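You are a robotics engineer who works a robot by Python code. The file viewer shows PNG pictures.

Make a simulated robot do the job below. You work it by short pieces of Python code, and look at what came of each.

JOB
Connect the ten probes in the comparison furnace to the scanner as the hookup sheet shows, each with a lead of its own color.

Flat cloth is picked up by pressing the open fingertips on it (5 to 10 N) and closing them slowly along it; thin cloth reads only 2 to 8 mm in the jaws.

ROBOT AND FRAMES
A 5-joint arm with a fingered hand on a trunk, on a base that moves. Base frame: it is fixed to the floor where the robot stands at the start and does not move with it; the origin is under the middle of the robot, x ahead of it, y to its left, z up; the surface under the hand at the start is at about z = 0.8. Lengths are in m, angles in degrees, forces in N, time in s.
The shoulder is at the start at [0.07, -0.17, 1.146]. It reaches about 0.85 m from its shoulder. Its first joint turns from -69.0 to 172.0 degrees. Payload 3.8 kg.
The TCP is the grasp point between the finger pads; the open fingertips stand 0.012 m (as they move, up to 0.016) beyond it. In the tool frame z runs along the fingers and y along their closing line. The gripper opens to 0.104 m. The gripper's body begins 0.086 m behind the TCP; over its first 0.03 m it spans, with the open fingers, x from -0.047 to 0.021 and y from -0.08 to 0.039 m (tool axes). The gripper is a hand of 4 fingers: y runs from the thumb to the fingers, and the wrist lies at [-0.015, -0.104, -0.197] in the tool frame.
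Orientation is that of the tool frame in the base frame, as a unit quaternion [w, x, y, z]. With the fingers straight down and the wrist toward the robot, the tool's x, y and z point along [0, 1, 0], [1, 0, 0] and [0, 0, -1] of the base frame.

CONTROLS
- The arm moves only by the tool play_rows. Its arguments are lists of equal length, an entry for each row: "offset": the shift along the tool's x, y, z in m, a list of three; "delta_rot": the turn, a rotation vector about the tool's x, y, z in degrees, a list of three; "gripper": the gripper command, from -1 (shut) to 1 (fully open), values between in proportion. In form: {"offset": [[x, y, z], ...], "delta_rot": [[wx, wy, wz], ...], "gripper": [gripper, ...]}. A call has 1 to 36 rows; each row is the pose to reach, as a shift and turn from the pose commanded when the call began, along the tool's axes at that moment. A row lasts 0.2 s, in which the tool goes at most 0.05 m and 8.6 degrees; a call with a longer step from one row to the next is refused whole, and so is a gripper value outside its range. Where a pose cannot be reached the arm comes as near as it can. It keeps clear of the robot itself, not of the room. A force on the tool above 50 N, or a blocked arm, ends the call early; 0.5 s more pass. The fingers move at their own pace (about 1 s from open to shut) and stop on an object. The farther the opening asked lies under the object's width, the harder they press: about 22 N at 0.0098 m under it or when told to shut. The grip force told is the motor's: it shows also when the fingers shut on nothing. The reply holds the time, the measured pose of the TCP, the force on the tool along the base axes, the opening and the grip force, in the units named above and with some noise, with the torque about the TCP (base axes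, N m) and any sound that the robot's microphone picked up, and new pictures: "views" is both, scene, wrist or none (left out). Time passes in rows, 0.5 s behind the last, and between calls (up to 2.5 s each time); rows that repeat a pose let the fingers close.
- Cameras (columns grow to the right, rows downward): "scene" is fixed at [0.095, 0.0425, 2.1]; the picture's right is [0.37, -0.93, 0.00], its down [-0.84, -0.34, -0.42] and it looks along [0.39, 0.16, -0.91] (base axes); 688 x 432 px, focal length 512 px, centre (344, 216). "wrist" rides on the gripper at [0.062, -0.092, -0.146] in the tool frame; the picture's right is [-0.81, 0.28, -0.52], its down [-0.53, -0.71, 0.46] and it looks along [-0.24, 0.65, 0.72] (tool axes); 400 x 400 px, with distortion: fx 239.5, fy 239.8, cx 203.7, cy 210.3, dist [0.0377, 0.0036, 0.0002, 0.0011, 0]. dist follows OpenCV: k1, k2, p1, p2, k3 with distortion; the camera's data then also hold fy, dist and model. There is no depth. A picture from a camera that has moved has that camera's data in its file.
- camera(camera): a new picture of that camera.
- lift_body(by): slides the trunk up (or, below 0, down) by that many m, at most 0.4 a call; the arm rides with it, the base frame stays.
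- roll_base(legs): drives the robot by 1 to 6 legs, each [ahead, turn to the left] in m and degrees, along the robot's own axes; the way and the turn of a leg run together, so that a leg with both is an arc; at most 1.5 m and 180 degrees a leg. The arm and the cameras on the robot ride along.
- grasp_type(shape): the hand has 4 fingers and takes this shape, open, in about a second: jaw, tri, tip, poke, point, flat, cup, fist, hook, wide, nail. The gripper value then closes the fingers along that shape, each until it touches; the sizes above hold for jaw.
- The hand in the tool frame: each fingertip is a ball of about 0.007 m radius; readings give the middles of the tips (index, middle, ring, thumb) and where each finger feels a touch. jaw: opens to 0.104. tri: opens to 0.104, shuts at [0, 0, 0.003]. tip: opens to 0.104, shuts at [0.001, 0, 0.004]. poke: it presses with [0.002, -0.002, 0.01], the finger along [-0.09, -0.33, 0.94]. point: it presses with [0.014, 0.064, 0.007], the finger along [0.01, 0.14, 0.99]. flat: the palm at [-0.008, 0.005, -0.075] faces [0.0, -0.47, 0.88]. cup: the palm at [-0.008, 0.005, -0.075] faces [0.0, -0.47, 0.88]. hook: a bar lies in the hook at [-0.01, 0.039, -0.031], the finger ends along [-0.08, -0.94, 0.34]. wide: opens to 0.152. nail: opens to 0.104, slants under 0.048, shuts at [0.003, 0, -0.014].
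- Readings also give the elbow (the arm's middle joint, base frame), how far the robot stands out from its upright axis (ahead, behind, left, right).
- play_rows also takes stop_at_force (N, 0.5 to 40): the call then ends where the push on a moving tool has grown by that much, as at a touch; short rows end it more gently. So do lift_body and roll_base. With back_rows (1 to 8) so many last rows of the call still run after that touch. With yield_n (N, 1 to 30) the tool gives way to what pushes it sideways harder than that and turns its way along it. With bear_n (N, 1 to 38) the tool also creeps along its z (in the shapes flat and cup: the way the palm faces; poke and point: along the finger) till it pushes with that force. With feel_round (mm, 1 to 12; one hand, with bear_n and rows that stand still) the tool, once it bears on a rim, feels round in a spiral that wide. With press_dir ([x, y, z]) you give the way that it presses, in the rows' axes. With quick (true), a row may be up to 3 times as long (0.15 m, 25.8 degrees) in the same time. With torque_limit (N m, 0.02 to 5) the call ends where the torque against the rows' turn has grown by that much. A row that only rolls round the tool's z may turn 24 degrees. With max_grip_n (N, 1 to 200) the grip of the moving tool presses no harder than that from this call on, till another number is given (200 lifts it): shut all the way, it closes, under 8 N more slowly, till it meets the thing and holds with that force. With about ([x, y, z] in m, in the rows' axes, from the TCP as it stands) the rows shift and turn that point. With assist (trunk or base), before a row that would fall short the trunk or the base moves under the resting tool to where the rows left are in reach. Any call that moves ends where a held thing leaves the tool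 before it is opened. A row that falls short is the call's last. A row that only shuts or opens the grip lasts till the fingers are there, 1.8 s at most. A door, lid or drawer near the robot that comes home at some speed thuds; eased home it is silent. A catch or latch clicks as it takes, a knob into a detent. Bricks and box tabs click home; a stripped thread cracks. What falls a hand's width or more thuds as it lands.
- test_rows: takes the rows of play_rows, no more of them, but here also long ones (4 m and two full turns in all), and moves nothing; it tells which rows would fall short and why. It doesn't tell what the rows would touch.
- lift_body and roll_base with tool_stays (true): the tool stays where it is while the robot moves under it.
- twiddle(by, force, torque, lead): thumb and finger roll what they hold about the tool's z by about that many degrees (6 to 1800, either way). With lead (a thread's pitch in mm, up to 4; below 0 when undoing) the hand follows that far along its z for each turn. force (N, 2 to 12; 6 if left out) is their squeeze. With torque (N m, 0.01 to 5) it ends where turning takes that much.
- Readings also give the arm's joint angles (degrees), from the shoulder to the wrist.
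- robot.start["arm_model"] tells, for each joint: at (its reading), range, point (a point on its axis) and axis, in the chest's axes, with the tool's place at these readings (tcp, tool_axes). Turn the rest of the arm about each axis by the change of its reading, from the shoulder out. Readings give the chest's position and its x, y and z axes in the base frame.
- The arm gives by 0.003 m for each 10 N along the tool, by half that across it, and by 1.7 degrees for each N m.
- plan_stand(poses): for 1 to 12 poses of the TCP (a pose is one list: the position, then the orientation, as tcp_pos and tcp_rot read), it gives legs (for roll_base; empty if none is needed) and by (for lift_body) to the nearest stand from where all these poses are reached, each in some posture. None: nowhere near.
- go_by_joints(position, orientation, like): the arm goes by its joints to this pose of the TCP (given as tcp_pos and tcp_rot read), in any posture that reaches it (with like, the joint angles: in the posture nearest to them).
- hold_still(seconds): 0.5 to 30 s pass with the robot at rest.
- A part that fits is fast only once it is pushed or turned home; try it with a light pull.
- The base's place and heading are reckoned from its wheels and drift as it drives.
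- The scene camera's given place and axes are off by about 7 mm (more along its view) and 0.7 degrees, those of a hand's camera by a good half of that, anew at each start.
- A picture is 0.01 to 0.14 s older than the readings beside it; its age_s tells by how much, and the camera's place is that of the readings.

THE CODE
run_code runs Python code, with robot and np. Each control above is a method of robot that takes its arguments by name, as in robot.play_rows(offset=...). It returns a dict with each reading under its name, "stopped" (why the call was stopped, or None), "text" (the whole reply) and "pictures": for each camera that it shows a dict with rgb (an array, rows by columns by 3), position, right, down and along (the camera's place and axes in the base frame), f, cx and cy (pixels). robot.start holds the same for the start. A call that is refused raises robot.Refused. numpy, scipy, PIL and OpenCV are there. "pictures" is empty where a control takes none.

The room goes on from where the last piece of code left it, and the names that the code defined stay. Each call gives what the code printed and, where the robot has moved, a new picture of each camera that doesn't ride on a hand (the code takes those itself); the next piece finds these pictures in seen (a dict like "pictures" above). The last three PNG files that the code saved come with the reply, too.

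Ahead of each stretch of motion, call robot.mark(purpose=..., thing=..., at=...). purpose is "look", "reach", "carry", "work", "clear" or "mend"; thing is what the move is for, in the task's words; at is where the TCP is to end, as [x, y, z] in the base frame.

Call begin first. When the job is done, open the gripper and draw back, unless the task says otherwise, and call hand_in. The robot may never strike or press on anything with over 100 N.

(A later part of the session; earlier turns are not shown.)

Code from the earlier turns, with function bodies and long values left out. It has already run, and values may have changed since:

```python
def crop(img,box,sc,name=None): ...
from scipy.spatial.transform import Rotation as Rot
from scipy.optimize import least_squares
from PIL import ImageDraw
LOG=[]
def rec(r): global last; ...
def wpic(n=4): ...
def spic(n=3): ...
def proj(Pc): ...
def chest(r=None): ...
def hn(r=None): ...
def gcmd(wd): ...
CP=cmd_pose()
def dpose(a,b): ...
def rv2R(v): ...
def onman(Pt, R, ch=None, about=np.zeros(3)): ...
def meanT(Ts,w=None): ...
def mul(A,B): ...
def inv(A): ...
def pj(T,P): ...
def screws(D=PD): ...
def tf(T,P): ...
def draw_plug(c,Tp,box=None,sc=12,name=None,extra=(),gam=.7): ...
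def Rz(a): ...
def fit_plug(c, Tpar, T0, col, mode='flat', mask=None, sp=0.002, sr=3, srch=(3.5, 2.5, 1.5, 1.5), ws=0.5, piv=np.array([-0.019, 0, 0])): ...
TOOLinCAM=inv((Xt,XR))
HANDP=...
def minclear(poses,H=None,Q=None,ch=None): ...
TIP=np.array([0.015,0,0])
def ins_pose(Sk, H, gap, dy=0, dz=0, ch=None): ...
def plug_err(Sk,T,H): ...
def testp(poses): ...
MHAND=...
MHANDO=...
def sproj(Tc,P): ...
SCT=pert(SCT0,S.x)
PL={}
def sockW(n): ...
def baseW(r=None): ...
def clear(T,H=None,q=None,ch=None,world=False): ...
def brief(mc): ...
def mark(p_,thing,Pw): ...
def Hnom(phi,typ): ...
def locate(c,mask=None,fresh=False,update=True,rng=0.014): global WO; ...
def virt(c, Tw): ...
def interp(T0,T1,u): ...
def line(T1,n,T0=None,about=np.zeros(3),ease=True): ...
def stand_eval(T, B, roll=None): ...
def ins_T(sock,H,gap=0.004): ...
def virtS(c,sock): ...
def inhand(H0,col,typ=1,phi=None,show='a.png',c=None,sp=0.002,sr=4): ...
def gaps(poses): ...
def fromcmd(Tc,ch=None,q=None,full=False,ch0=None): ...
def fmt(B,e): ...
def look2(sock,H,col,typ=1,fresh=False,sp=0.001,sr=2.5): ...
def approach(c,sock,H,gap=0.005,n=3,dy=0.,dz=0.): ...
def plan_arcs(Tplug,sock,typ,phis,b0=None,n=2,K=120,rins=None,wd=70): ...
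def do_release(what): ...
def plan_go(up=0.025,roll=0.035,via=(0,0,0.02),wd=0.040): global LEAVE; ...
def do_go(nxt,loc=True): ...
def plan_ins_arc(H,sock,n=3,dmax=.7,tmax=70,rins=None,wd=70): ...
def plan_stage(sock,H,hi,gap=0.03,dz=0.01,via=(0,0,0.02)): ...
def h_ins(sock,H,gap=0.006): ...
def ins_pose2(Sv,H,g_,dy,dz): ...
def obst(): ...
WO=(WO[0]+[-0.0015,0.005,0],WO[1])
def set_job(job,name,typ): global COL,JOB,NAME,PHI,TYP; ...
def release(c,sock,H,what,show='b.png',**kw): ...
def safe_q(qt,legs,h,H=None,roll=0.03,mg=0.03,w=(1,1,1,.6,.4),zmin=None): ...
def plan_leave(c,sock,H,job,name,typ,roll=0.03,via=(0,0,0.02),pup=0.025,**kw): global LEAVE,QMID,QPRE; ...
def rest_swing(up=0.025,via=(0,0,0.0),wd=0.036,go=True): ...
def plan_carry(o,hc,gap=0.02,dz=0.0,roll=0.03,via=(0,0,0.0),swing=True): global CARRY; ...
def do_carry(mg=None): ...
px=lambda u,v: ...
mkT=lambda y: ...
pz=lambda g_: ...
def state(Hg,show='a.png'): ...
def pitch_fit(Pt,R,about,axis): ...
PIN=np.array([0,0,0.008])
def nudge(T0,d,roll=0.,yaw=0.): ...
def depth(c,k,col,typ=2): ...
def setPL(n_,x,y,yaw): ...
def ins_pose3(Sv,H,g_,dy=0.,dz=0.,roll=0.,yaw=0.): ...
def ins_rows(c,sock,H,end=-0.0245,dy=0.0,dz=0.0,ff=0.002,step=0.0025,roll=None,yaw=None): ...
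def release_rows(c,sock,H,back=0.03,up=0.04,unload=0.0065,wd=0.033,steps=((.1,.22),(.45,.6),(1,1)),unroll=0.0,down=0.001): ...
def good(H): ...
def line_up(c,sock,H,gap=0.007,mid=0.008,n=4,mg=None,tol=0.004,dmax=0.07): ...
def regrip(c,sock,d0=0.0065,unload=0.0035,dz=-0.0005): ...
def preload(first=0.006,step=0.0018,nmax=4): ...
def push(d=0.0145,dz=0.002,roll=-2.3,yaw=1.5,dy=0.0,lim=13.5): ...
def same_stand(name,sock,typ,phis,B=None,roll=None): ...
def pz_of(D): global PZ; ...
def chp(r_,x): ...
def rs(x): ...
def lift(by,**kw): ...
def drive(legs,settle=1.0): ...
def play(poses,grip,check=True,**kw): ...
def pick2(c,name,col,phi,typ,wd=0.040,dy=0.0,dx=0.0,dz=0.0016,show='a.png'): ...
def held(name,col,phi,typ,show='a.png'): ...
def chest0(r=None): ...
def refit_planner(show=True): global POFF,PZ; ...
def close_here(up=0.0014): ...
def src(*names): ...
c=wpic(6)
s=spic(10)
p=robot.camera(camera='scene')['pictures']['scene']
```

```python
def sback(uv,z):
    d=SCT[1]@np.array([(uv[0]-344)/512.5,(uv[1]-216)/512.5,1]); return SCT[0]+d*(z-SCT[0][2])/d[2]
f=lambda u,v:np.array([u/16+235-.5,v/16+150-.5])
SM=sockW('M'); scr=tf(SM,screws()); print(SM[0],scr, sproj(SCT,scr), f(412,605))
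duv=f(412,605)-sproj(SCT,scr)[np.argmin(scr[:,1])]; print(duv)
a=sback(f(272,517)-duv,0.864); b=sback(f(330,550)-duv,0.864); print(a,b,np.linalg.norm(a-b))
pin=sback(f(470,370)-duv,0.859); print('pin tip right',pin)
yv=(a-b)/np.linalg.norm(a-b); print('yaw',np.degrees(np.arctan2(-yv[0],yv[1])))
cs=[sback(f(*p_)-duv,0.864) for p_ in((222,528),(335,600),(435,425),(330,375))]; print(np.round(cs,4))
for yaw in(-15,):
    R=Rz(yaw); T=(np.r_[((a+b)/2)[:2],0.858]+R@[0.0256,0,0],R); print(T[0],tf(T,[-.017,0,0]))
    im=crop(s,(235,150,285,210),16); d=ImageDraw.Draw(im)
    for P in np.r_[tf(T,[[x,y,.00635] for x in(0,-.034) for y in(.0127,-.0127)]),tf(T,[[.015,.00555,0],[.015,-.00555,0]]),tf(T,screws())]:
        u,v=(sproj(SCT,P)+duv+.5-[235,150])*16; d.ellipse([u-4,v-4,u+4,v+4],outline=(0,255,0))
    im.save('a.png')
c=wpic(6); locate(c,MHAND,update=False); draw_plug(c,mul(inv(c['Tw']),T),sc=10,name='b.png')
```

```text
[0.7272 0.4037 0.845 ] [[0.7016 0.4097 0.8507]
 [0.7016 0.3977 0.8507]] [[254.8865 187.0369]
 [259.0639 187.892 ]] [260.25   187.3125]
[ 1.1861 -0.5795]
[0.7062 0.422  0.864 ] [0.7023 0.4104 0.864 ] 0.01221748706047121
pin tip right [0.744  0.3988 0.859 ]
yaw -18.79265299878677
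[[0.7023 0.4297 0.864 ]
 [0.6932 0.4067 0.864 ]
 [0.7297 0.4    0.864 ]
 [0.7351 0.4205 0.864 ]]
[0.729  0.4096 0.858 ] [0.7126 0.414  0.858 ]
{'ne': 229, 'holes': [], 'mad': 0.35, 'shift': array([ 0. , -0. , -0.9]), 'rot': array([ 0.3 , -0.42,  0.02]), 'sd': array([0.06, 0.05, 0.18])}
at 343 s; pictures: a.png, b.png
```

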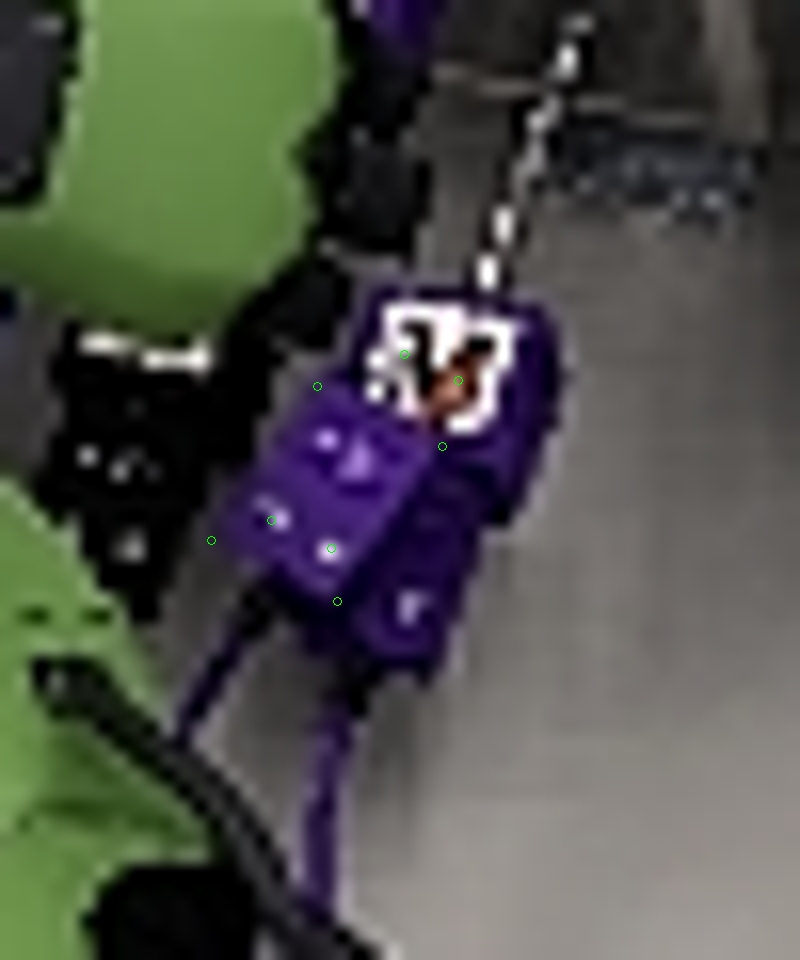

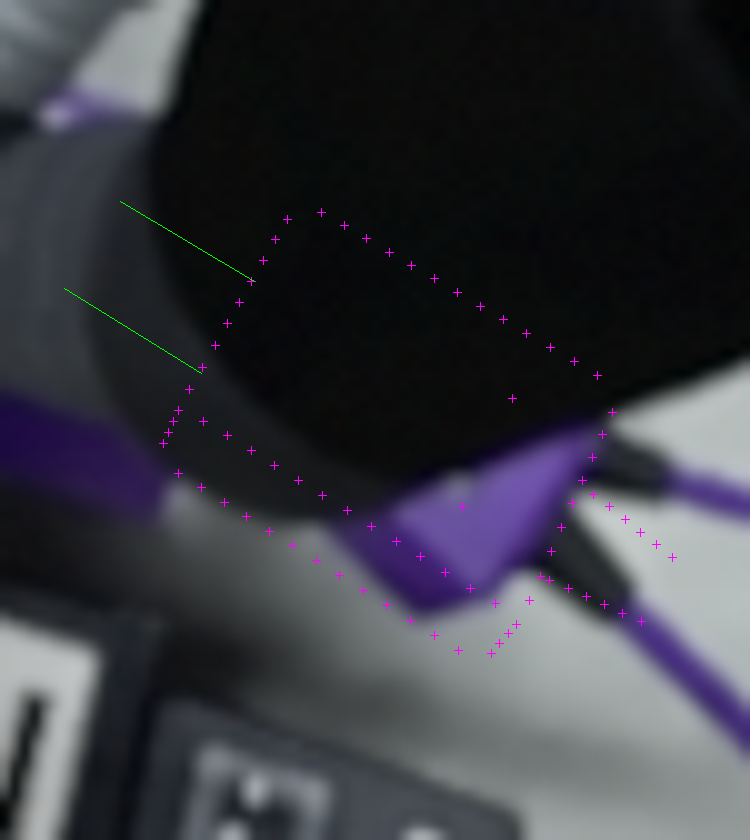

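```python
B=baseW(); roll=chest()[1][2,1]; print(B,roll,hn())
R=Rz(-21); TD=(np.array([0.7135,0.414,0.858])+R@[.017,0,0],R)
for phi in (0,5,10,15,20,24,28,32,36):
    Hn=Hnom(phi,1); Tg=mul(TD,inv(Hn)); e=stand_eval(Tg,B,roll); e2=stand_eval(ins_T('E',Hn,0.006),B,roll)
    print(phi, 'pick',fmt(B,e) if e else None,' | ins',fmt(B,e2) if e2 else None, brief(clear(Tg,world=True)))
```

```text
[ 0.0839  0.5157 51.1598] 0.022230845560159525 0.23500000000000004
0 pick None  | ins None {'table': (0.054, 0), 'furn': (0.026, 10), 'probeU': (0.032, 9), 'probeL': (0.012, 1), 'plugs': (0.003, 0)}
5 pick None  | ins None {'table': (0.054, 1), 'furn': (0.038, 10), 'probeU': (0.037, 9), 'probeL': (0.011, 1), 'plugs': (0.003, 0)}
10 pick None  | ins [0.08, 0.52, 51.16] h0.320 M11 q[6, 34, 69, -97, 134] Dx-0.4 Sl-1.0 {'table': (0.054, 1), 'furn': (0.049, 10), 'probeU': (0.042, 9), 'probeL': (0.011, 1), 'plugs': (0.003, 0)}
15 pick [0.08, 0.52, 51.16] h0.308 M13 q[9, 31, 59, -98, 155] Dx-0.5 Sl-1.0  | ins [0.08, 0.52, 51.16] h0.291 M9 q[2, 37, 79, -100, 139] Dx-0.2 Sl-1.0 {'table': (0.054, 1), 'probeU': (0.047, 9), 'probeL': (0.011, 1), 'plugs': (0.003, 0)}
20 pick [0.08, 0.52, 51.16] h0.260 M8 q[4, 33, 74, -106, 158] Dx-0.3 Sl-0.9  | ins [0.08, 0.52, 51.16] h0.259 M10 q[-2, 39, 88, -104, 143] Dx-0.1 Sl-1.1 {'table': (0.054, 1), 'probeU': (0.051, 8), 'probeL': (0.011, 1), 'plugs': (0.003, 0)}
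24 pick [0.08, 0.52, 51.16] h0.219 M9 q[1, 36, 84, -113, 161] Dx-0.2 Sl-1.0  | ins [0.08, 0.52, 51.16] h0.231 M11 q[-4, 41, 94, -106, 147] Dx-0.0 Sl-1.2 {'table': (0.054, 1), 'probeU': (0.053, 8), 'probeL': (0.011, 1), 'plugs': (0.003, 0)}
28 pick None  | ins [0.08, 0.52, 51.16] h0.203 M12 q[-6, 44, 100, -109, 150] Dx0.0 Sl-1.3 {'table': (0.054, 1), 'probeU': (0.055, 8), 'probeL': (0.011, 1), 'plugs': (0.003, 0)}
32 pick None  | ins [0.08, 0.52, 51.16] h0.175 M12 q[-8, 47, 106, -112, 153] Dx0.1 Sl-1.5 {'table': (0.055, 1), 'probeU': (0.056, 8), 'probeL': (0.01, 1), 'plugs': (0.003, 0)}
36 pick None  | ins None {'table': (0.055, 1), 'probeU': (0.056, 1), 'probeL': (0.01, 1), 'plugs': (0.003, 0)}
at 343 s; pictures: none, as the robot has not moved
```

```python
PHI=22.5; TYP=1; NAME='p2L'; COL='p'; PL[NAME]=TD
c=wpic(4); locate(c,MHAND)
Tg=mul(TD,inv(Hnom(PHI,1))); print(Tg[0])
T0=fromcmd(CP); T1=virt(c,(Tg[0]+[0,0,0.021],Tg[1])); T1=onman(*T1)
P_=[]
for ul,uz in((.15,.0),(.42,.1),(.72,.4),(.92,.78),(1,1)):
    T=interp(T0,T1,ul); P_.append(onman(np.r_[T[0][:2],T0[0][2]+uz*(T1[0][2]-T0[0][2])],T[1]))
print(brief(minclear(P_)),gaps(P_),dpose(P_[-1],T0),dpose(P_[-1],virt(c,Tg)),testp(P_))
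mark('mend','purple lead\'s plug, fallen on the plug of probe M',Tg[0])
r=play(P_,[-1,gcmd(0.02),gcmd(0.038),gcmd(0.038),gcmd(0.038)],max_grip_n=18)
c=wpic(6); locate(c,MHANDO); draw_plug(c,mul(inv(c['Tw']),TD),sc=10,name='a.png'); crop(c['rgb'],(0,0,400,400),2,'b.png')
```

```text
{'ne': 231, 'holes': [], 'mad': 0.35, 'shift': array([ 0.1, -0. , -0.9]), 'rot': array([ 0.3 , -0.42,  0.02]), 'sd': array([0.06, 0.05, 0.18])}
  WO change at hand [ 0.1 -0.  -0.9] yaw 0.02
[0.706  0.4169 0.8661]
{'scan': (0.049, 2, 0), 'probeU': (0.011, 1, 0), 'probeL': (0.026, 1, 4), 'plugs': (0.029, 1, 4)} [3, 3, 3, 2, 2, 2] (array([-0.0469, -0.0113, -0.0264]), array([ -1.3 ,   1.38, -20.8 ])) (array([0.0001, 0.0001, 0.021 ]), array([-1.83, -0.52,  0.2 ])) every row is in reach
t345.9 w0.0372 F [-0.1 -0.6 -0.5] q [   2.   37.   83. -115.  159.] h0.235
   at [0.7089 0.4185 0.8924] gap4 err [-2.6 -0.5  0.2]
{'ne': 249, 'holes': [], 'mad': 0.37, 'shift': array([ 0.2,  0.7, -1.5]), 'rot': array([ 0.22, -0.2 , -0.07]), 'sd': array([0.05, 0.08, 0.19])}
  WO change at hand [ 0.2  0.7 -1.5] yaw -0.07
at 346 s; pictures: scene, a.png, b.png
```

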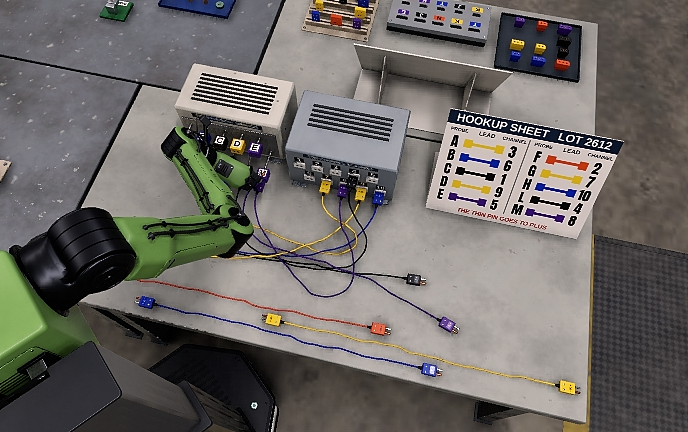

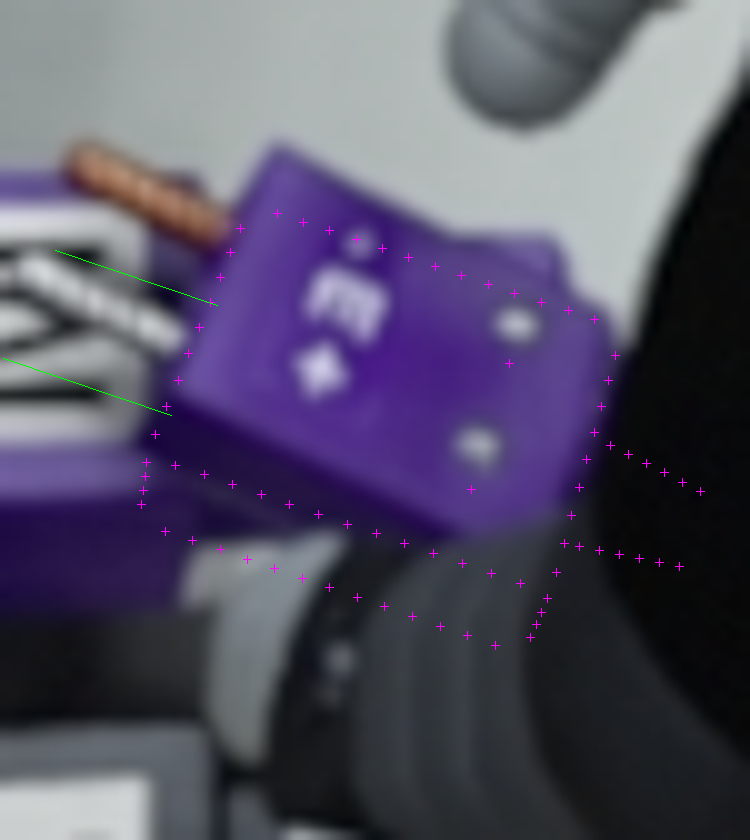

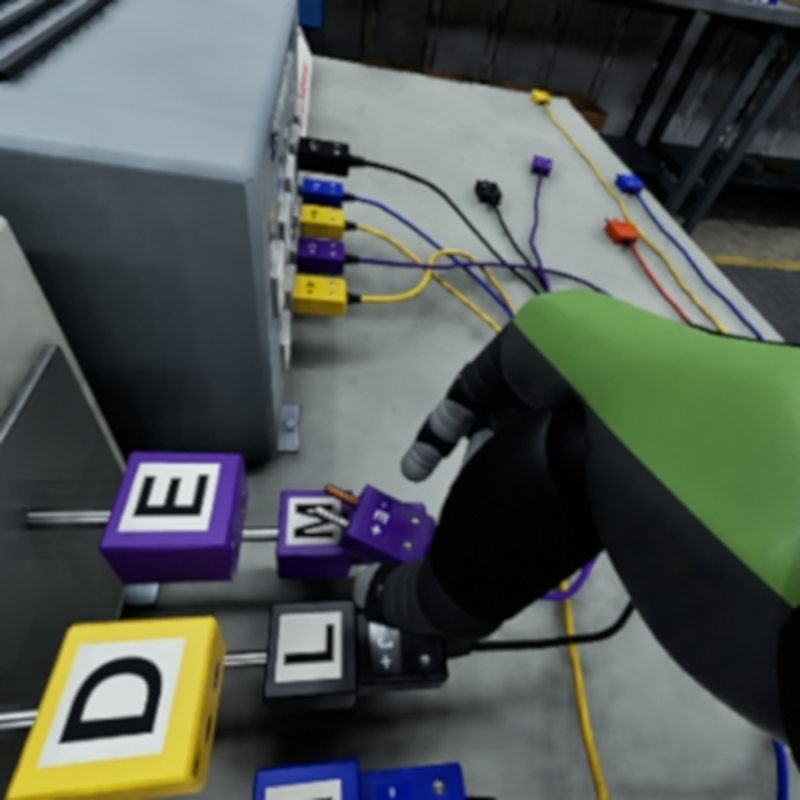

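```python
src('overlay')
ctr=proj(tf(mul(inv(c['Tw']),TD),[-0.0175,0,0])); bx=np.array([int(ctr[0])-38,int(ctr[1])-42])
g=lambda u,v:bx+np.array([u,v])/10-.5
sc_=screws()
obs=[([0,-.0127,.00635],g(278,138),.5),([0,.0127,.00635],g(166,398),.5),([-.034,-.0127,.00635],g(626,324),.7),(sc_[1],g(516,325),.25),(sc_[0],g(477,447),.25),([.015,-.00555,0],g(70,154),.5),([.015,.00555,0],g(18,262),.7)]
def res(x):
    T=(TD[0]+x[:3],TD[1]@rv2R(x[3:]))
    e=[(pj(c['Tw'],tf(T,P))-uv)/sg for P,uv,sg in obs]
    e+=[(sproj(SCT,tf(T,sc_[0]))+duv-f(272,517))/.5,(sproj(SCT,tf(T,sc_[1]))+duv-f(330,550))/.5]
    return np.concatenate(e)
S=least_squares(res,np.zeros(6),x_scale=1e-3); x=S.x; TD2=(TD[0]+x[:3],TD[1]@rv2R(x[3:])); print(S.fun.round(1),TD2[0],Rot.from_matrix(TD2[1]).as_euler('ZYX',degrees=True),np.sqrt(np.diag(np.linalg.inv(S.jac.T@S.jac))))
TD3,info=fit_plug(c,inv(c['Tw']),TD2,'p','free',MHANDO,sp=0.001,sr=3,srch=(1.5,1.5,1.2)); print(TD3[0],Rot.from_matrix(TD3[1]).as_euler('ZYX',degrees=True),info)
for T in(TD2,TD3): print(tf(T,[[x,y,-.00635] for x in(0,-.034) for y in(.0127,-.0127)]).round(4),tf(T,[[.015,.00555,0],[.015,-.00555,0]]).round(4),tf(T,[-.019,0,0]))
draw_plug(c,mul(inv(c['Tw']),TD3),sc=10,name='a.png')
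```

```text
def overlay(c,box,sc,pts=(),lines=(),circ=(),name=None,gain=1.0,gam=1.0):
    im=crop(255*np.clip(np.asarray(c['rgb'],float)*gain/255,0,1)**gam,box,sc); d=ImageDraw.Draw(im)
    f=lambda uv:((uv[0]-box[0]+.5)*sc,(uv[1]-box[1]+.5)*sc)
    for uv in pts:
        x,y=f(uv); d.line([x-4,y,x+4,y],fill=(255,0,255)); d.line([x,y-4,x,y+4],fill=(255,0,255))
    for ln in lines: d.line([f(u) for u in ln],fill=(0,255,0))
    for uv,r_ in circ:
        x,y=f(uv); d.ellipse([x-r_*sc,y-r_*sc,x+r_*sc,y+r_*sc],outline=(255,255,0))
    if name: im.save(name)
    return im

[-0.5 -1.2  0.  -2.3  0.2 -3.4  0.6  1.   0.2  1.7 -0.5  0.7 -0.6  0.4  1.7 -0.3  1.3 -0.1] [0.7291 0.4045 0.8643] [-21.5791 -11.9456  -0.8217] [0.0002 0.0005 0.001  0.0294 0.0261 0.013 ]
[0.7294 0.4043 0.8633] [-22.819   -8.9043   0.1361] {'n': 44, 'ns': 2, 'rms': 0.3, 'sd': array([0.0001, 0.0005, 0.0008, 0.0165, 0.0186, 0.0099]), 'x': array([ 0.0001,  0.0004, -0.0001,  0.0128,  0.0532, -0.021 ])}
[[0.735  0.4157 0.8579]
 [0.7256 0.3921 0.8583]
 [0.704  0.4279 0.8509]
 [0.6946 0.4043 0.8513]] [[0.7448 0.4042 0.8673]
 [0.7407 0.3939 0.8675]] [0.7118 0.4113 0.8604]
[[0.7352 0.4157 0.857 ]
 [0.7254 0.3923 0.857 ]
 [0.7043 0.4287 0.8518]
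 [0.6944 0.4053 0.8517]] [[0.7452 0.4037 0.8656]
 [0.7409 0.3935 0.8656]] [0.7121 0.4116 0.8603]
at 346 s; pictures: a.png
```

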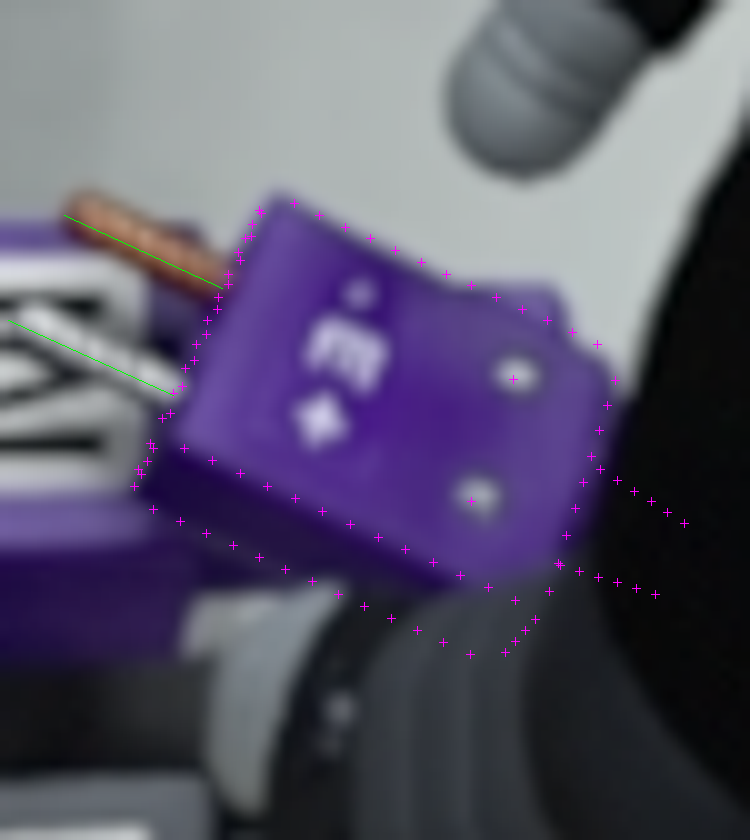

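```python
print(last['fingertips'],last['grip_width'])
ft=[(r_['grip_width'],r_['fingertips'][0],r_['fingertips'][3]) for r_ in LOG[-400:] if 'fingertips' in r_]
seen_=set()
for w,a,b in sorted(ft,key=lambda x:x[0]):
    k=round(w/0.003)
    if k not in seen_: seen_.add(k); print(w,a,b)
TDm=meanT([TD2,TD3]); print(TDm[0],Rot.from_matrix(TDm[1]).as_euler('ZYX',degrees=True))
B=baseW(); roll=chest()[1][2,1]
for phi in(10,12,14,16):
    Hn=Hnom(phi,1); Tg=mul(TDm,inv(Hn)); e=stand_eval(Tg,B,roll); Te=ins_T('E',Hn,-0.022); e2=stand_eval(ins_T('E',Hn,0.0),B,roll)
    print(phi,'pick',fmt(B,e) if e else None,' | ins',fmt(B,e2) if e2 else None, brief(clear(Te,world=True)))
```

```text
[[0.0, 0.0259, 0.0036], [-0.0085, -0.0043, -0.0479], [-0.025, -0.0077, -0.056], [-0.0007, -0.0269, 0.0032]] 0.0372
0.0036 [0.0003, 0.0113, 0.0037] [0.0005, -0.0062, 0.0035]
0.0187 [0.0005, 0.0158, 0.0039] [0.0028, -0.0166, 0.0037]
0.0198 [0.0003, 0.0162, 0.0031] [0.0055, -0.0152, 0.0017]
0.0225 [0.0002, 0.0201, 0.004] [0.0005, -0.019, 0.0029]
0.0256 [0.0003, 0.0164, 0.0022] [0.001, -0.0164, 0.0019]
0.0309 [-0.0003, 0.0222, 0.0034] [0.0, -0.0234, 0.0027]
0.0322 [0.0001, 0.0227, 0.004] [0.0002, -0.0234, 0.0037]
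0.0345 [0.0001, 0.023, 0.004] [0.001, -0.0235, 0.0029]
0.0377 [0.0009, 0.026, 0.0039] [0.0005, -0.0255, 0.0032]
0.0407 [0.0001, 0.0265, 0.004] [0.0, -0.0286, 0.0033]
0.0977 [-0.0001, 0.0584, 0.0015] [0.0, -0.0585, 0.0018]
0.1036 [0.0064, 0.0573, 0.0032] [0.0, -0.0585, 0.0018]
[0.7292 0.4044 0.8638] [-22.207  -10.4275  -0.3333]
10 pick [0.08, 0.52, 51.11] h0.262 M7 q[4, 33, 73, -107, 159] Dx-0.3 Sl-0.9  | ins [0.08, 0.52, 51.11] h0.319 M11 q[7, 35, 68, -96, 134] Dx-0.4 Sl-1.0 {'scan': (0.043, 2), 'furn': (0.053, 9), 'probeU': (-0.001, 1), 'probeL': (0.044, 1)}
12 pick [0.08, 0.52, 51.11] h0.241 M8 q[2, 34, 79, -110, 161] Dx-0.3 Sl-0.9  | ins [0.08, 0.52, 51.11] h0.308 M10 q[5, 35, 72, -97, 136] Dx-0.4 Sl-1.0 {'scan': (0.043, 2), 'furn': (0.056, 9), 'probeU': (-0.001, 1), 'probeL': (0.044, 1)}
14 pick None  | ins [0.08, 0.52, 51.11] h0.297 M9 q[3, 36, 76, -99, 137] Dx-0.3 Sl-1.0 {'scan': (0.043, 2), 'furn': (0.056, 1), 'probeU': (-0.001, 1), 'probeL': (0.044, 1)}
16 pick None  | ins [0.08, 0.52, 51.11] h0.285 M9 q[2, 37, 79, -100, 139] Dx-0.2 Sl-1.0 {'scan': (0.043, 2), 'furn': (0.056, 1), 'probeU': (-0.001, 1), 'probeL': (0.044, 1)}
at 346 s; pictures: none, as the robot has not moved
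```

```python
PHI=12.5; PL['p2L']=TDm; wd=0.036
Tgw=mul((tf(TDm,[0.001,0.0,-0.0017]),TDm[1]),inv(Hnom(PHI,1)))
T0=fromcmd(CP); T1=virt(c,Tgw); P_=[]
for ul,uz in ((.5,.08),(.9,.3),(1,.6),(1,.85),(1,1)):
    T=interp(T0,T1,ul); P_.append(onman(np.r_[T[0][:2],T0[0][2]+uz*(T1[0][2]-T0[0][2])],T[1],about=np.zeros(3)))
print(dpose(T1,T0),dpose(P_[-1],T1),Tgw[0],tf(Tgw,[[0,.025,.004],[0,-.026,.003]]))
r=play(P_+P_[-1:],[gcmd(wd)]*(len(P_)+1),stop_at_force=4)
c=wpic(6); locate(c,MHANDO); Tt=mul(c['Tw'],TOOLinCAM); print('to go',dpose(Tgw,Tt)); ft=np.array(last['fingertips']); print('tips in plug',(tf(mul(inv(TDm),Tt),ft[[0,3]])*1e3).round(1),tf(Tt,ft[[0,3]]))
draw_plug(c,mul(inv(c['Tw']),TDm),sc=10,name='a.png')
```

```text
(array([-0.0045, -0.0058, -0.0252]), array([ 1.43,  0.07, -1.5 ])) (array([0., 0., 0.]), array([-0.71, -0.22,  0.1 ])) [0.7063 0.4138 0.8658] [[0.6983 0.39   0.8622]
 [0.7172 0.4374 0.8628]]
t348.0 w0.0368 F [-0.  -0.8  0.2] q [   2.   35.   79. -111.  161.] h0.235
   at [0.7051 0.4128 0.8669] gap4 err [-2.1 -0.8 -0.1]
{'ne': 223, 'holes': [], 'mad': 0.38, 'shift': array([-0.6,  0.6,  0.1]), 'rot': array([ 0.07, -0.28,  0.19]), 'sd': array([0.06, 0.07, 0.15])}
  WO change at hand [-0.6  0.6  0.1] yaw 0.19
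to go (array([ 0.0002, -0.0004, -0.0006]), array([ 0.82,  0.16, -0.33]))
tips in plug [[-23.3 -25.1   3.2]
 [-23.5  25.9   3.6]] [[0.698  0.3901 0.8629]
 [0.7171 0.4374 0.863 ]]
at 348 s; pictures: scene, a.png
```

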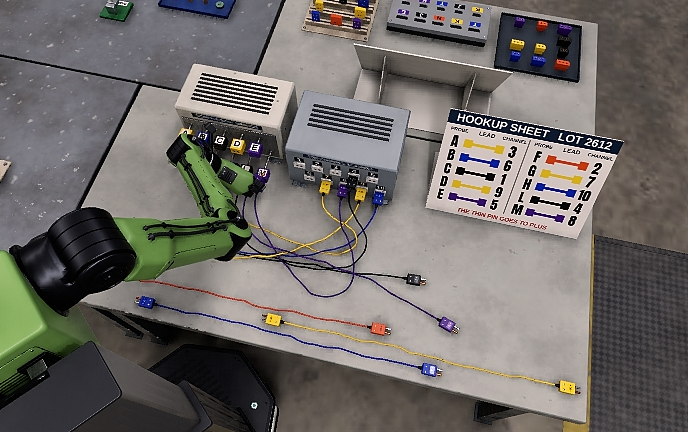

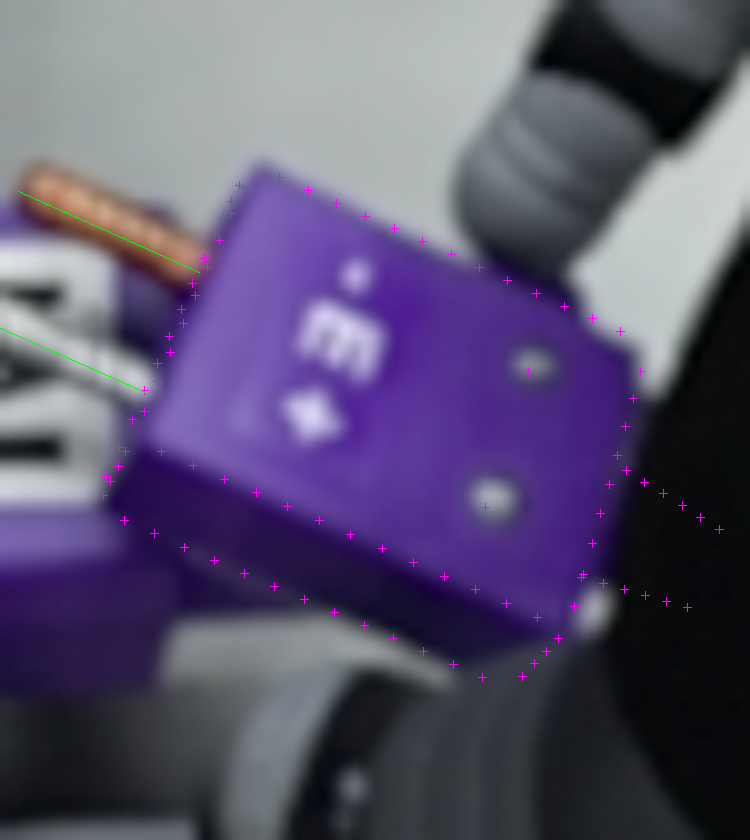

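```python
T0=fromcmd(CP); T1=onman(T0[0]+[0,0,-0.0007],T0[1])
r=play([T1,T1],[gcmd(0.028),-1],stop_at_force=7); print('grip',r['finger_force'])
c=wpic(6); locate(c,MHAND); Tt=mul(c['Tw'],TOOLinCAM); H0=mul(inv(Tt),TDm)
H=inhand(H0,'p',1,c=c,sp=0.001,sr=3); print('plug world',mul(Tt,H)[0],Rot.from_matrix(mul(Tt,H)[1]).as_euler('ZYX',degrees=True))
```

```text
t349.5 w0.0232 F [-0.3  1.   0.3] q [   2.   35.   79. -110.  161.] h0.235
   at [0.7059 0.4138 0.8658] gap3 err [-0.4 -0.7 -0.6]
grip 18.2
{'ne': 222, 'holes': [], 'mad': 0.36, 'shift': array([-0.3, -0. ,  0.1]), 'rot': array([-0.04, -0.19, -0.01]), 'sd': array([0.06, 0.08, 0.15])}
  WO change at hand [-0.3 -0.   0.1] yaw -0.01
in-hand offset [-0.5 -0.7  3.6] rot [ 0.72  0.22 -0.54] {'n': 39, 'ns': 2, 'rms': 0.34} tips in plug frame [[-24.4, -17.5, 1.3], [-24.3, 16.5, 1.9]]
plug world [0.7289 0.4043 0.8655] [-22.2871 -10.5828  -0.25  ]
at 350 s; pictures: scene, a.png
```

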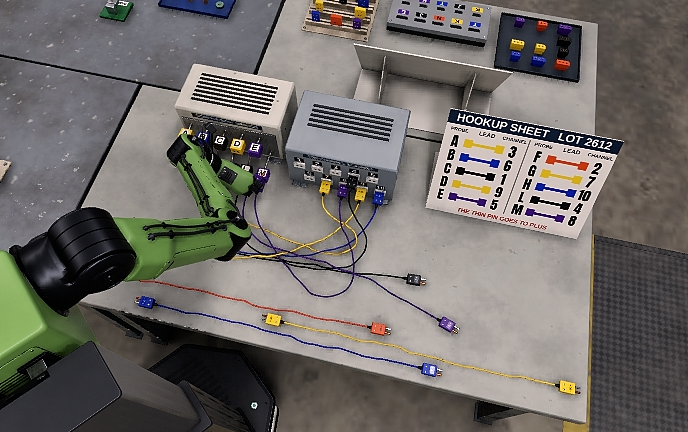

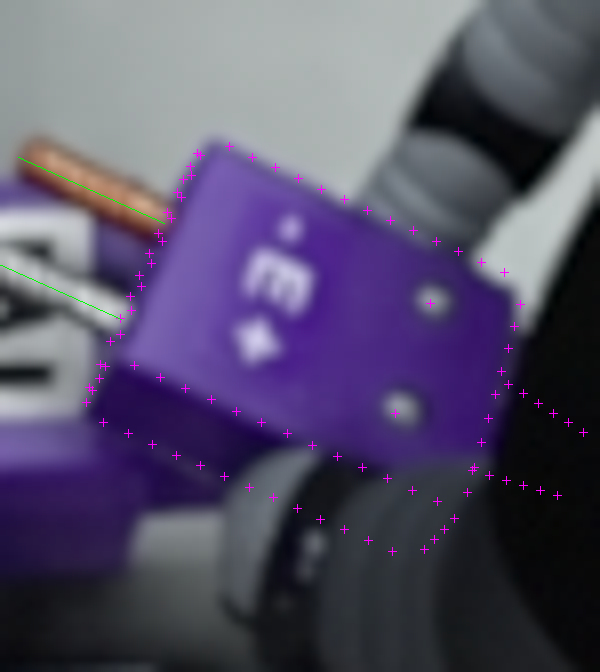

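```python
SOCK='E'; H=meanT([H,H,H0]); hi=h_ins('E',H); print(hi)
mark('carry','purple lead\'s plug to probe E',ins_T('E',H,0.007)[0])
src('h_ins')
```

```text
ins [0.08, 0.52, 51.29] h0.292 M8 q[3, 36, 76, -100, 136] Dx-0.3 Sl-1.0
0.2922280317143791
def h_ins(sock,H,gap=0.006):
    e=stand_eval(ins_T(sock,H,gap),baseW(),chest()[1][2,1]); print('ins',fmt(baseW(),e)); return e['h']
at 350 s; pictures: none, as the robot has not moved
```

```python
r=lift(0.296-hn()); print('grip',r['finger_force'])
c=wpic(4); locate(c,MHAND); H2=inhand(H,'p',1,c=c,sp=0.001,sr=2.5,show='b.png'); print(plug_err(sockW('E'),mul(c['Tw'],TOOLinCAM),H2))
Sv=virtS(c,'E'); T1=ins_pose(Sv,H,0.007); P_=line(T1,5,about=tf(H,TIP)); P_[-1]=T1
print(brief(minclear(P_,H)),gaps(P_),plug_err(Sv,T1,H),[ (plug_err(Sv,T,H)[0]*1e3).round(0).tolist() for T in P_],testp(P_))
```

```text
t350.9 w0.0218 F [-0.   0.4 -0.2] q [   2.   35.   79. -111.  161.] h0.296
   at [0.7035 0.4148 0.9254] gap4 err [-2.2  1.2 -1.4]
grip 18.0
{'ne': 219, 'holes': [], 'mad': 0.36, 'shift': array([ 0.8, -0.6, -0.2]), 'rot': array([ 0.26,  0.01, -0.07]), 'sd': array([0.08, 0.13, 0.29])}
  WO change at hand [ 0.8 -0.6 -0.2] yaw -0.07
in-hand offset [-0.5  0.7  4.9] rot [ 1.51  1.19 -0.23] {'n': 45, 'ns': 2, 'rms': 0.28} tips in plug frame [[-24.5, -18.9, 0.2], [-24.2, 16.3, -0.1]]
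(array([-0.0244, -0.0288,  0.0243]), array([ -1.11,  -9.32, -21.98]))
{'probeU': (0.012, 12, 4), 'probeL': (0.043, 1, 4), 'plugs': (0.048, 1, 4)} [1, 2, 2, 2, 2, 2] (array([-0.007,  0.   , -0.   ]), array([-0.46, -0.23, -0.  ])) [[-23.0, -26.0, 20.0], [-18.0, -19.0, 14.0], [-14.0, -11.0, 9.0], [-9.0, -4.0, 3.0], [-7.0, 0.0, -0.0]] every row is in reach
at 351 s; pictures: scene, b.png
```

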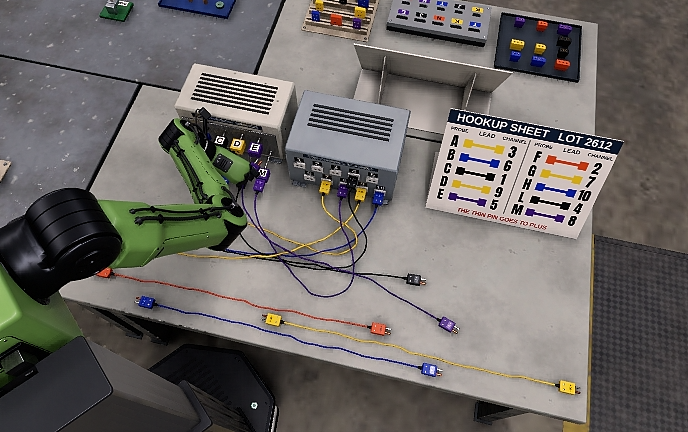

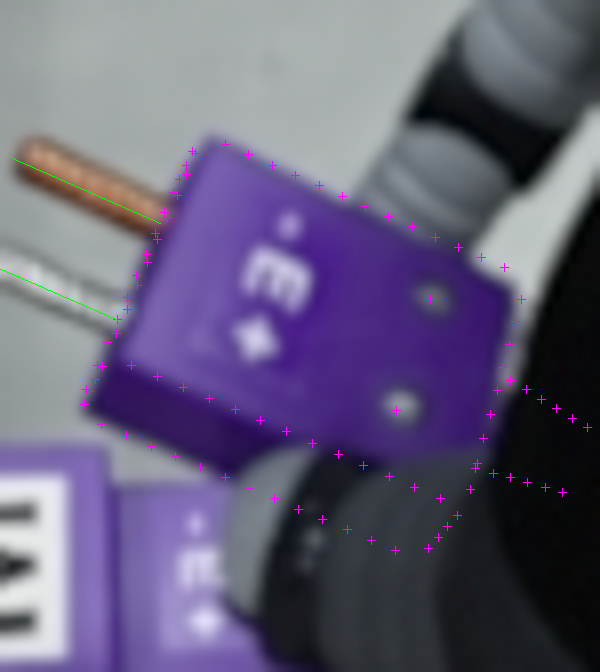

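```python
H=meanT([H,H2]); T1=ins_pose(Sv,H,0.006); P_=line(T1,5,about=tf(H,TIP)); P_[-1]=T1
r=play(P_,-1,max_grip_n=200); print('grip',r['finger_force'])
c,H3=look2('E',H,'p',1)
crop(c['rgb'],(120,200,280,330),7,'b.png')
```

```text
t352.4 w0.0208 F [-0.2  0.2 -0.2] q [   0.   36.   79. -101.  139.] h0.296
   at [0.7214 0.4279 0.9093] gap3 err [-1.4 -0.4 -1.3]
grip 21.7
{'ne': 249, 'holes': [], 'mad': 0.33, 'shift': array([ 0.4, -0.6, -0.7]), 'rot': array([ 0.38, -0.08, -0.05]), 'sd': array([0.05, 0.05, 0.16])}
  WO change at hand [ 0.4 -0.6 -0.7] yaw -0.05
in-hand offset [ 0.6 -0.3  3.1] rot [ 5.5  -5.87  4.12] {'n': 25, 'ns': 1, 'rms': 0.28} tips in plug frame [[-25.4, -15.8, 4.5], [-19.5, 17.0, 1.5]]
old H pins [-4.7 -0.8  0.3] rot [ 0.1  -0.16 -0.03]
new H pins [-4.   1.4  3.3] rot [ 4.48 -6.7   4.55]
square at end [ 2.51  0.56 -0.08] h [np.float64(-0.086), np.float64(0.241)] now 0.296
at 353 s; pictures: scene, a.png, b.png
```

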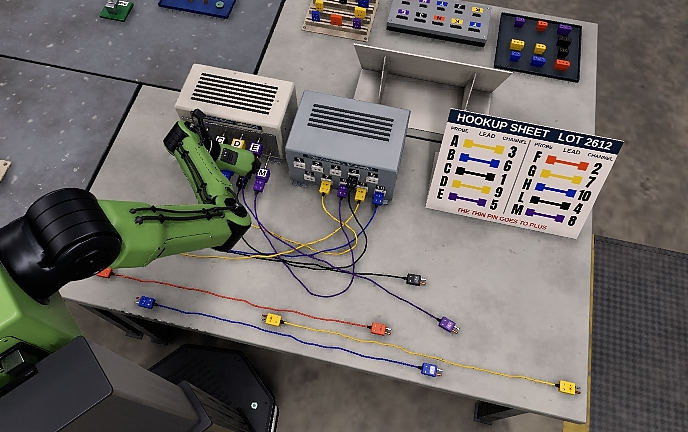

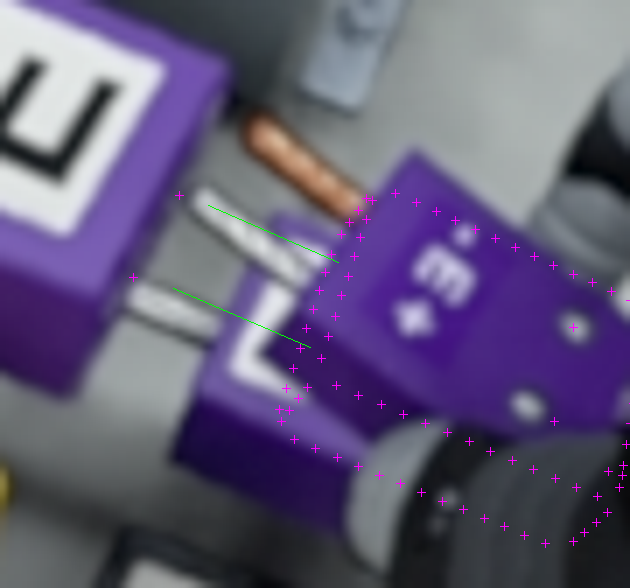

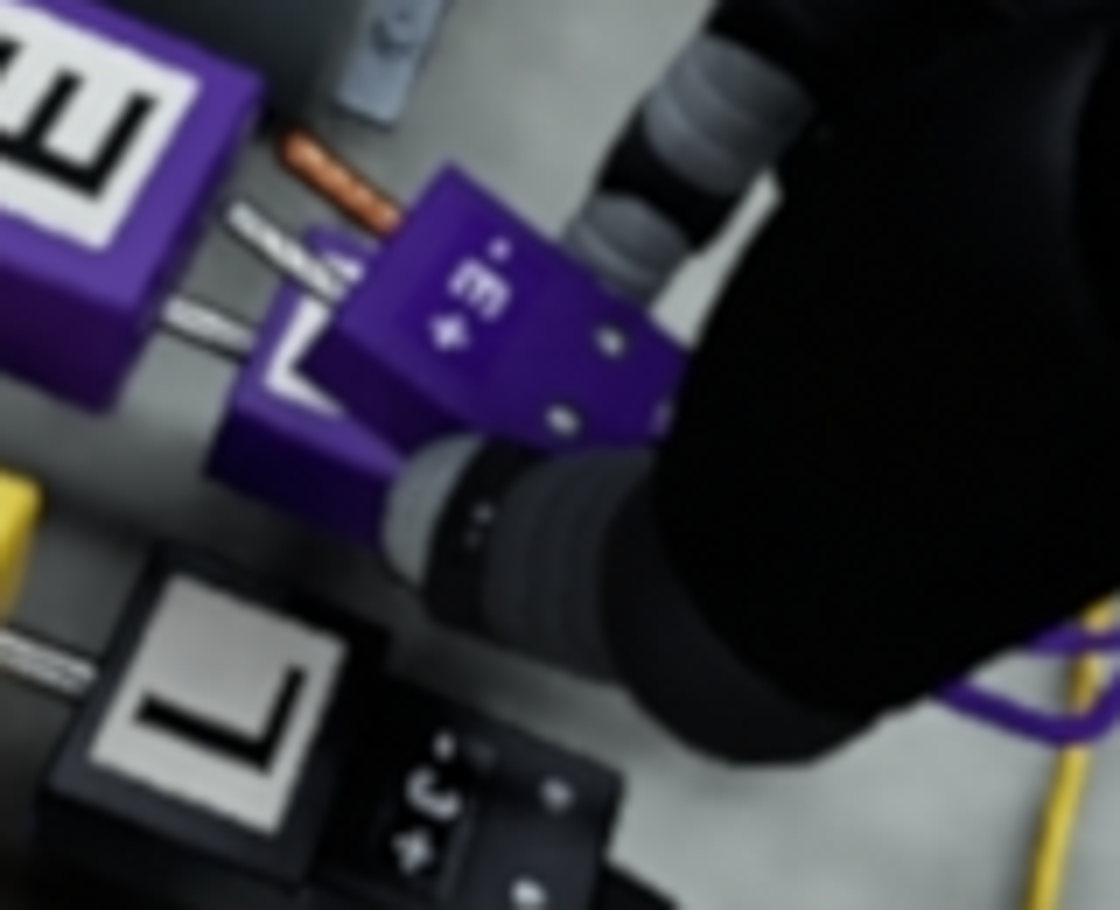

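```python
print(last['fingertips'],last['grip_width'],last.get('touch'))
for r_ in LOG[-4:]: print(r_['clock'],r_['finger_force'],r_['fingertips'][0],r_['fingertips'][3])
def pnp(c,H0,obs,sp=0.003,sr=12,tipw=0.0007):
    ft=np.array(last['fingertips'])[[0,3]]; pv=np.array([-.024,0,0])
    def mk(x): R=H0[1]@rv2R(x[3:]); return tf(H0,pv)+H0[1]@x[:3]-R@pv,R
    def res(x):
        T=mk(x); e=[(proj(tf(mul(TOOLinCAM,T),P))-uv)/sg for P,uv,sg in obs]; t=tf(inv(T),ft)
        return np.r_[np.concatenate(e),x[:3]/sp,x[3:]/np.radians(sr),(t[:,1].mean()+0.0009)/tipw]
    S=least_squares(res,np.zeros(6),x_scale=1e-3); print('res',S.fun.round(1)); return mk(S.x)
g=lambda u,v:np.array([120,200])+np.array([u,v])/7-.5
obs=[([0,-.0127,.00635],g(449,158),.5),([0,.0127,.00635],g(335,316),.7),([0,.0127,-.00635],g(292,366),.7),(sc_[1],g(610,342),.25),(sc_[0],g(563,420),.25),([.015,-.00555,0],g(283,140),.5),([.015,.00555,0],g(228,205),.7)]
H4=pnp(c,H,obs); H5=inhand(H4,'p',1,c=c,sp=0.001,sr=2.5); Tt=mul(c['Tw'],TOOLinCAM)
for h_ in(H4,H5): print(plug_err(sockW('E'),Tt,h_),tf(inv(h_),np.array(last['fingertips'])[[0,3]]))
```

```text
[[0.0004, 0.0169, 0.0029], [-0.0078, -0.0038, -0.0579], [-0.0249, -0.0032, -0.0661], [0.0041, -0.0164, 0.003]] 0.0208 [[0.0003, 0.0129, 0.0032], None, None, [0.0021, -0.0118, 0.0029]]
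348.0 0.0 [-0.0002, 0.0253, 0.0041] [0.0002, -0.0257, 0.0032]
349.5 18.2 [-0.0008, 0.0182, 0.0033] [-0.0002, -0.0158, 0.0024]
350.9 18.0 [-0.0008, 0.0182, 0.0033] [-0.0002, -0.017, 0.0028]
352.4 21.7 [0.0004, 0.0169, 0.0029] [0.0041, -0.0164, 0.003]
res [ 0.1 -0.8 -0.8 -1.3 -1.1  0.5 -0.2 -0.3  0.7  0.8  0.4  0.6 -0.1  0.1  1.  -0.   0.3  0.4 -0.6 -0.9  0.9]
in-hand offset [ 2.3 -0.8  5. ] rot [  3.65  -5.5  -11.22] {'n': 33, 'ns': 2, 'rms': 0.16} tips in plug frame [[-22.9, -17.1, 1.9], [-25.9, 16.2, 0.5]]
(array([-0.0027, -0.0082,  0.0056]), array([  5.33,  -7.37, -10.77])) [[-0.023  -0.0169  0.0025]
 [-0.0261  0.0164 -0.0005]]
(array([-0.0027, -0.008 ,  0.005 ]), array([  2.75,  -6.48, -10.8 ])) [[-0.0229 -0.0171  0.0019]
 [-0.0259  0.0162  0.0005]]
at 353 s; pictures: a.png
```

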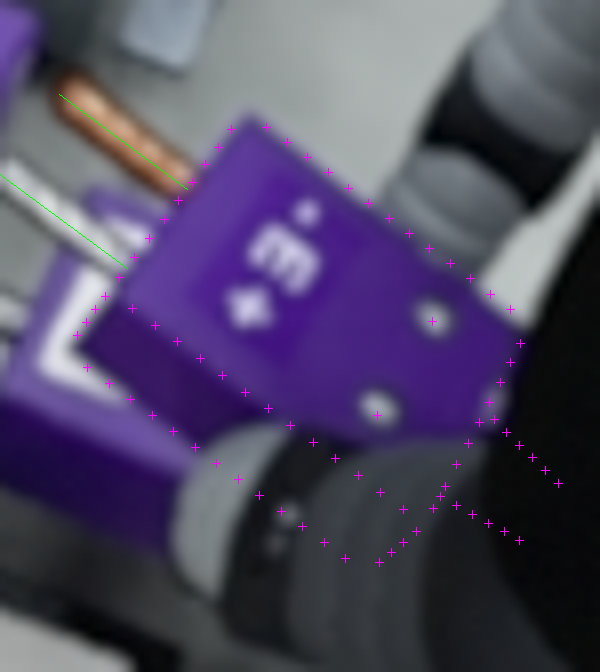

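```python
T0=fromcmd(CP); T1=onman(T0[0]-inv(WO)[1]@[0.002,0,0],T0[1])
r=play([T1,T1,T1],-1,max_grip_n=17); print('grip',r['finger_force'],r['fingertips'][0],r['fingertips'][3])
c=wpic(6); locate(c,MHAND); Tt=mul(c['Tw'],TOOLinCAM)
fits=[]
for u in(0,.33,.66,1):
    T,info=fit_plug(c,TOOLinCAM,interp(H,H5,u),'p','free',MHAND,sp=0.0012,sr=3,srch=(3,2,1.5,1.5)); print(u,{k:info[k] for k in('n','ns','rms')},(plug_err(sockW('E'),Tt,T)[0]*1e3).round(1),plug_err(sockW('E'),Tt,T)[1],(tf(inv(T),np.array(last['fingertips'])[[0,3]])*1e3).round(1).tolist()); fits.append((info['rms']-.15*info['ns']-.004*info['n'],T))
H6=min(fits,key=lambda x:x[0])[1]; draw_plug(c,mul(TOOLinCAM,H6),box=(135,205,245,295),sc=8,name='a.png',extra=list(pj(c['Tw'],[sockW('E')[0]+[0,s_*.00555,0] for s_ in(1,-1)])))
```

```text
t353.9 w0.0198 F [-0.2  0.  -0. ] q [  -0.   36.   80. -101.  139.] h0.296
   at [0.7213 0.4285 0.9095] gap1 err [-0.4  1.  -1.1]
grip 17.4 [-0.0006, 0.0174, 0.0044] [0.0012, -0.0164, 0.0026]
{'ne': 267, 'holes': [], 'mad': 0.38, 'shift': array([-0.3, -0.6, -1.1]), 'rot': array([ 0.26, -0.4 , -0.08]), 'sd': array([0.05, 0.05, 0.17])}
  WO change at hand [-0.3 -0.6 -1.1] yaw -0.08
0 {'n': 32, 'ns': 2, 'rms': 0.32} [-6.1  2.7  8.5] [ 4.26 -3.53 -0.51] [[-25.1, -21.4, -4.1], [-24.1, 12.4, -5.2]]
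0.33 {'n': 45, 'ns': 2, 'rms': 0.29} [-6.5 -2.4  1.4] [ 0.84 -1.47 -2.2 ] [[-23.9, -17.0, 0.2], [-23.9, 16.9, 1.2]]
0.66 {'n': 45, 'ns': 2, 'rms': 0.29} [-6.5 -2.4  1.5] [ 0.98 -1.51 -2.24] [[-23.9, -17.1, 0.1], [-24.0, 16.8, 1.0]]
1 {'n': 39, 'ns': 0, 'rms': 0.46} [-5.6 -9.9  5. ] [  2.23  -9.69 -15.57] [[-21.9, -18.7, 2.5], [-29.7, 14.3, 3.2]]
at 354 s; pictures: scene, a.png
```

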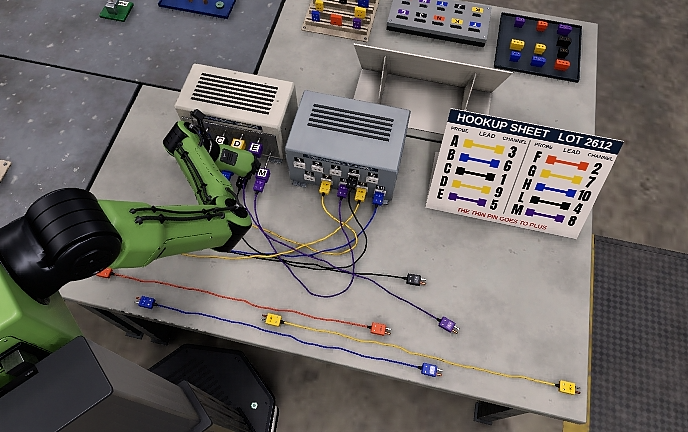

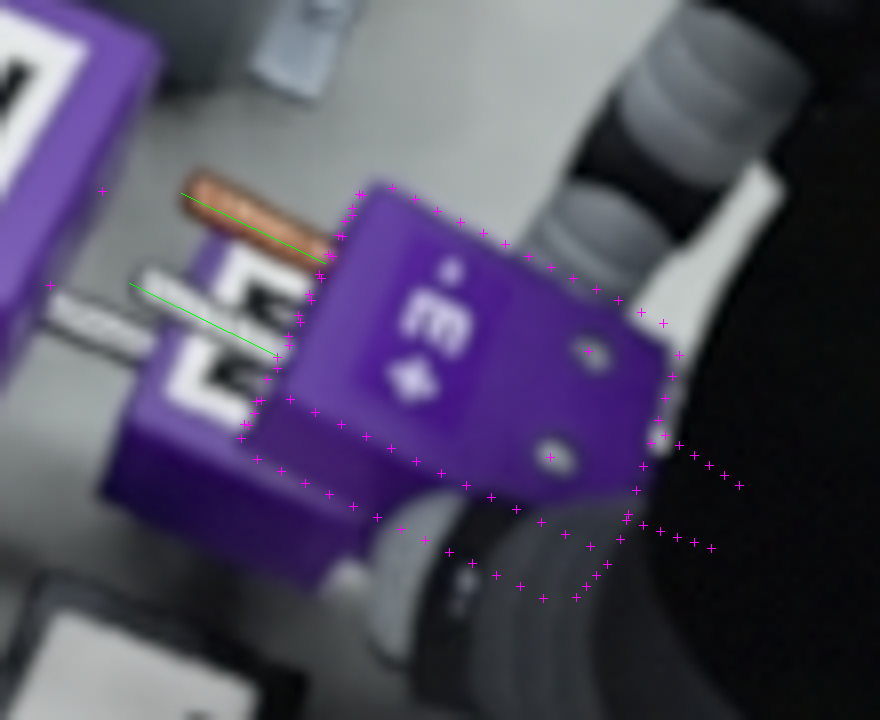

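```python
H=H6; r=approach(c,'E',H,gap=0.003,n=2,dz=-0.0006)
c,H7=look2('E',H,'p',1)
```

```text
{'scan': (0.056, 2, 1), 'probeU': (0.009, 12, 1), 'probeL': (0.041, 1, 1), 'plugs': (0.046, 1, 0)}
t354.8 w0.0202 F [ 0.3 -0.5 -0.1] q [   1.   36.   79. -101.  136.] h0.296
   at [0.7249 0.429  0.9086] gap1 err [ 0.4  1.2 -1.1]
{'ne': 266, 'holes': [], 'mad': 0.33, 'shift': array([-0.3,  0.1, -1.1]), 'rot': array([ 0.33, -0.13,  0.13]), 'sd': array([0.05, 0.05, 0.15])}
  WO change at hand [-0.3  0.1 -1.1] yaw 0.13
in-hand offset [0.1 1.6 7.2] rot [ 4.07 -0.35 -2.65] {'n': 32, 'ns': 2, 'rms': 0.34} tips in plug frame [[-23.9, -19.5, -2.1], [-24.1, 14.4, -2.4]]
old H pins [-2.7  0.7 -1.4] rot [0.56 0.6  0.18]
new H pins [-2.6  2.9  1.6] rot [ 2.67  0.5  -0.08]
square at end [2.53 1.13 0.05] h [np.float64(0.249)] now 0.296
at 355 s; pictures: scene, a.png
```

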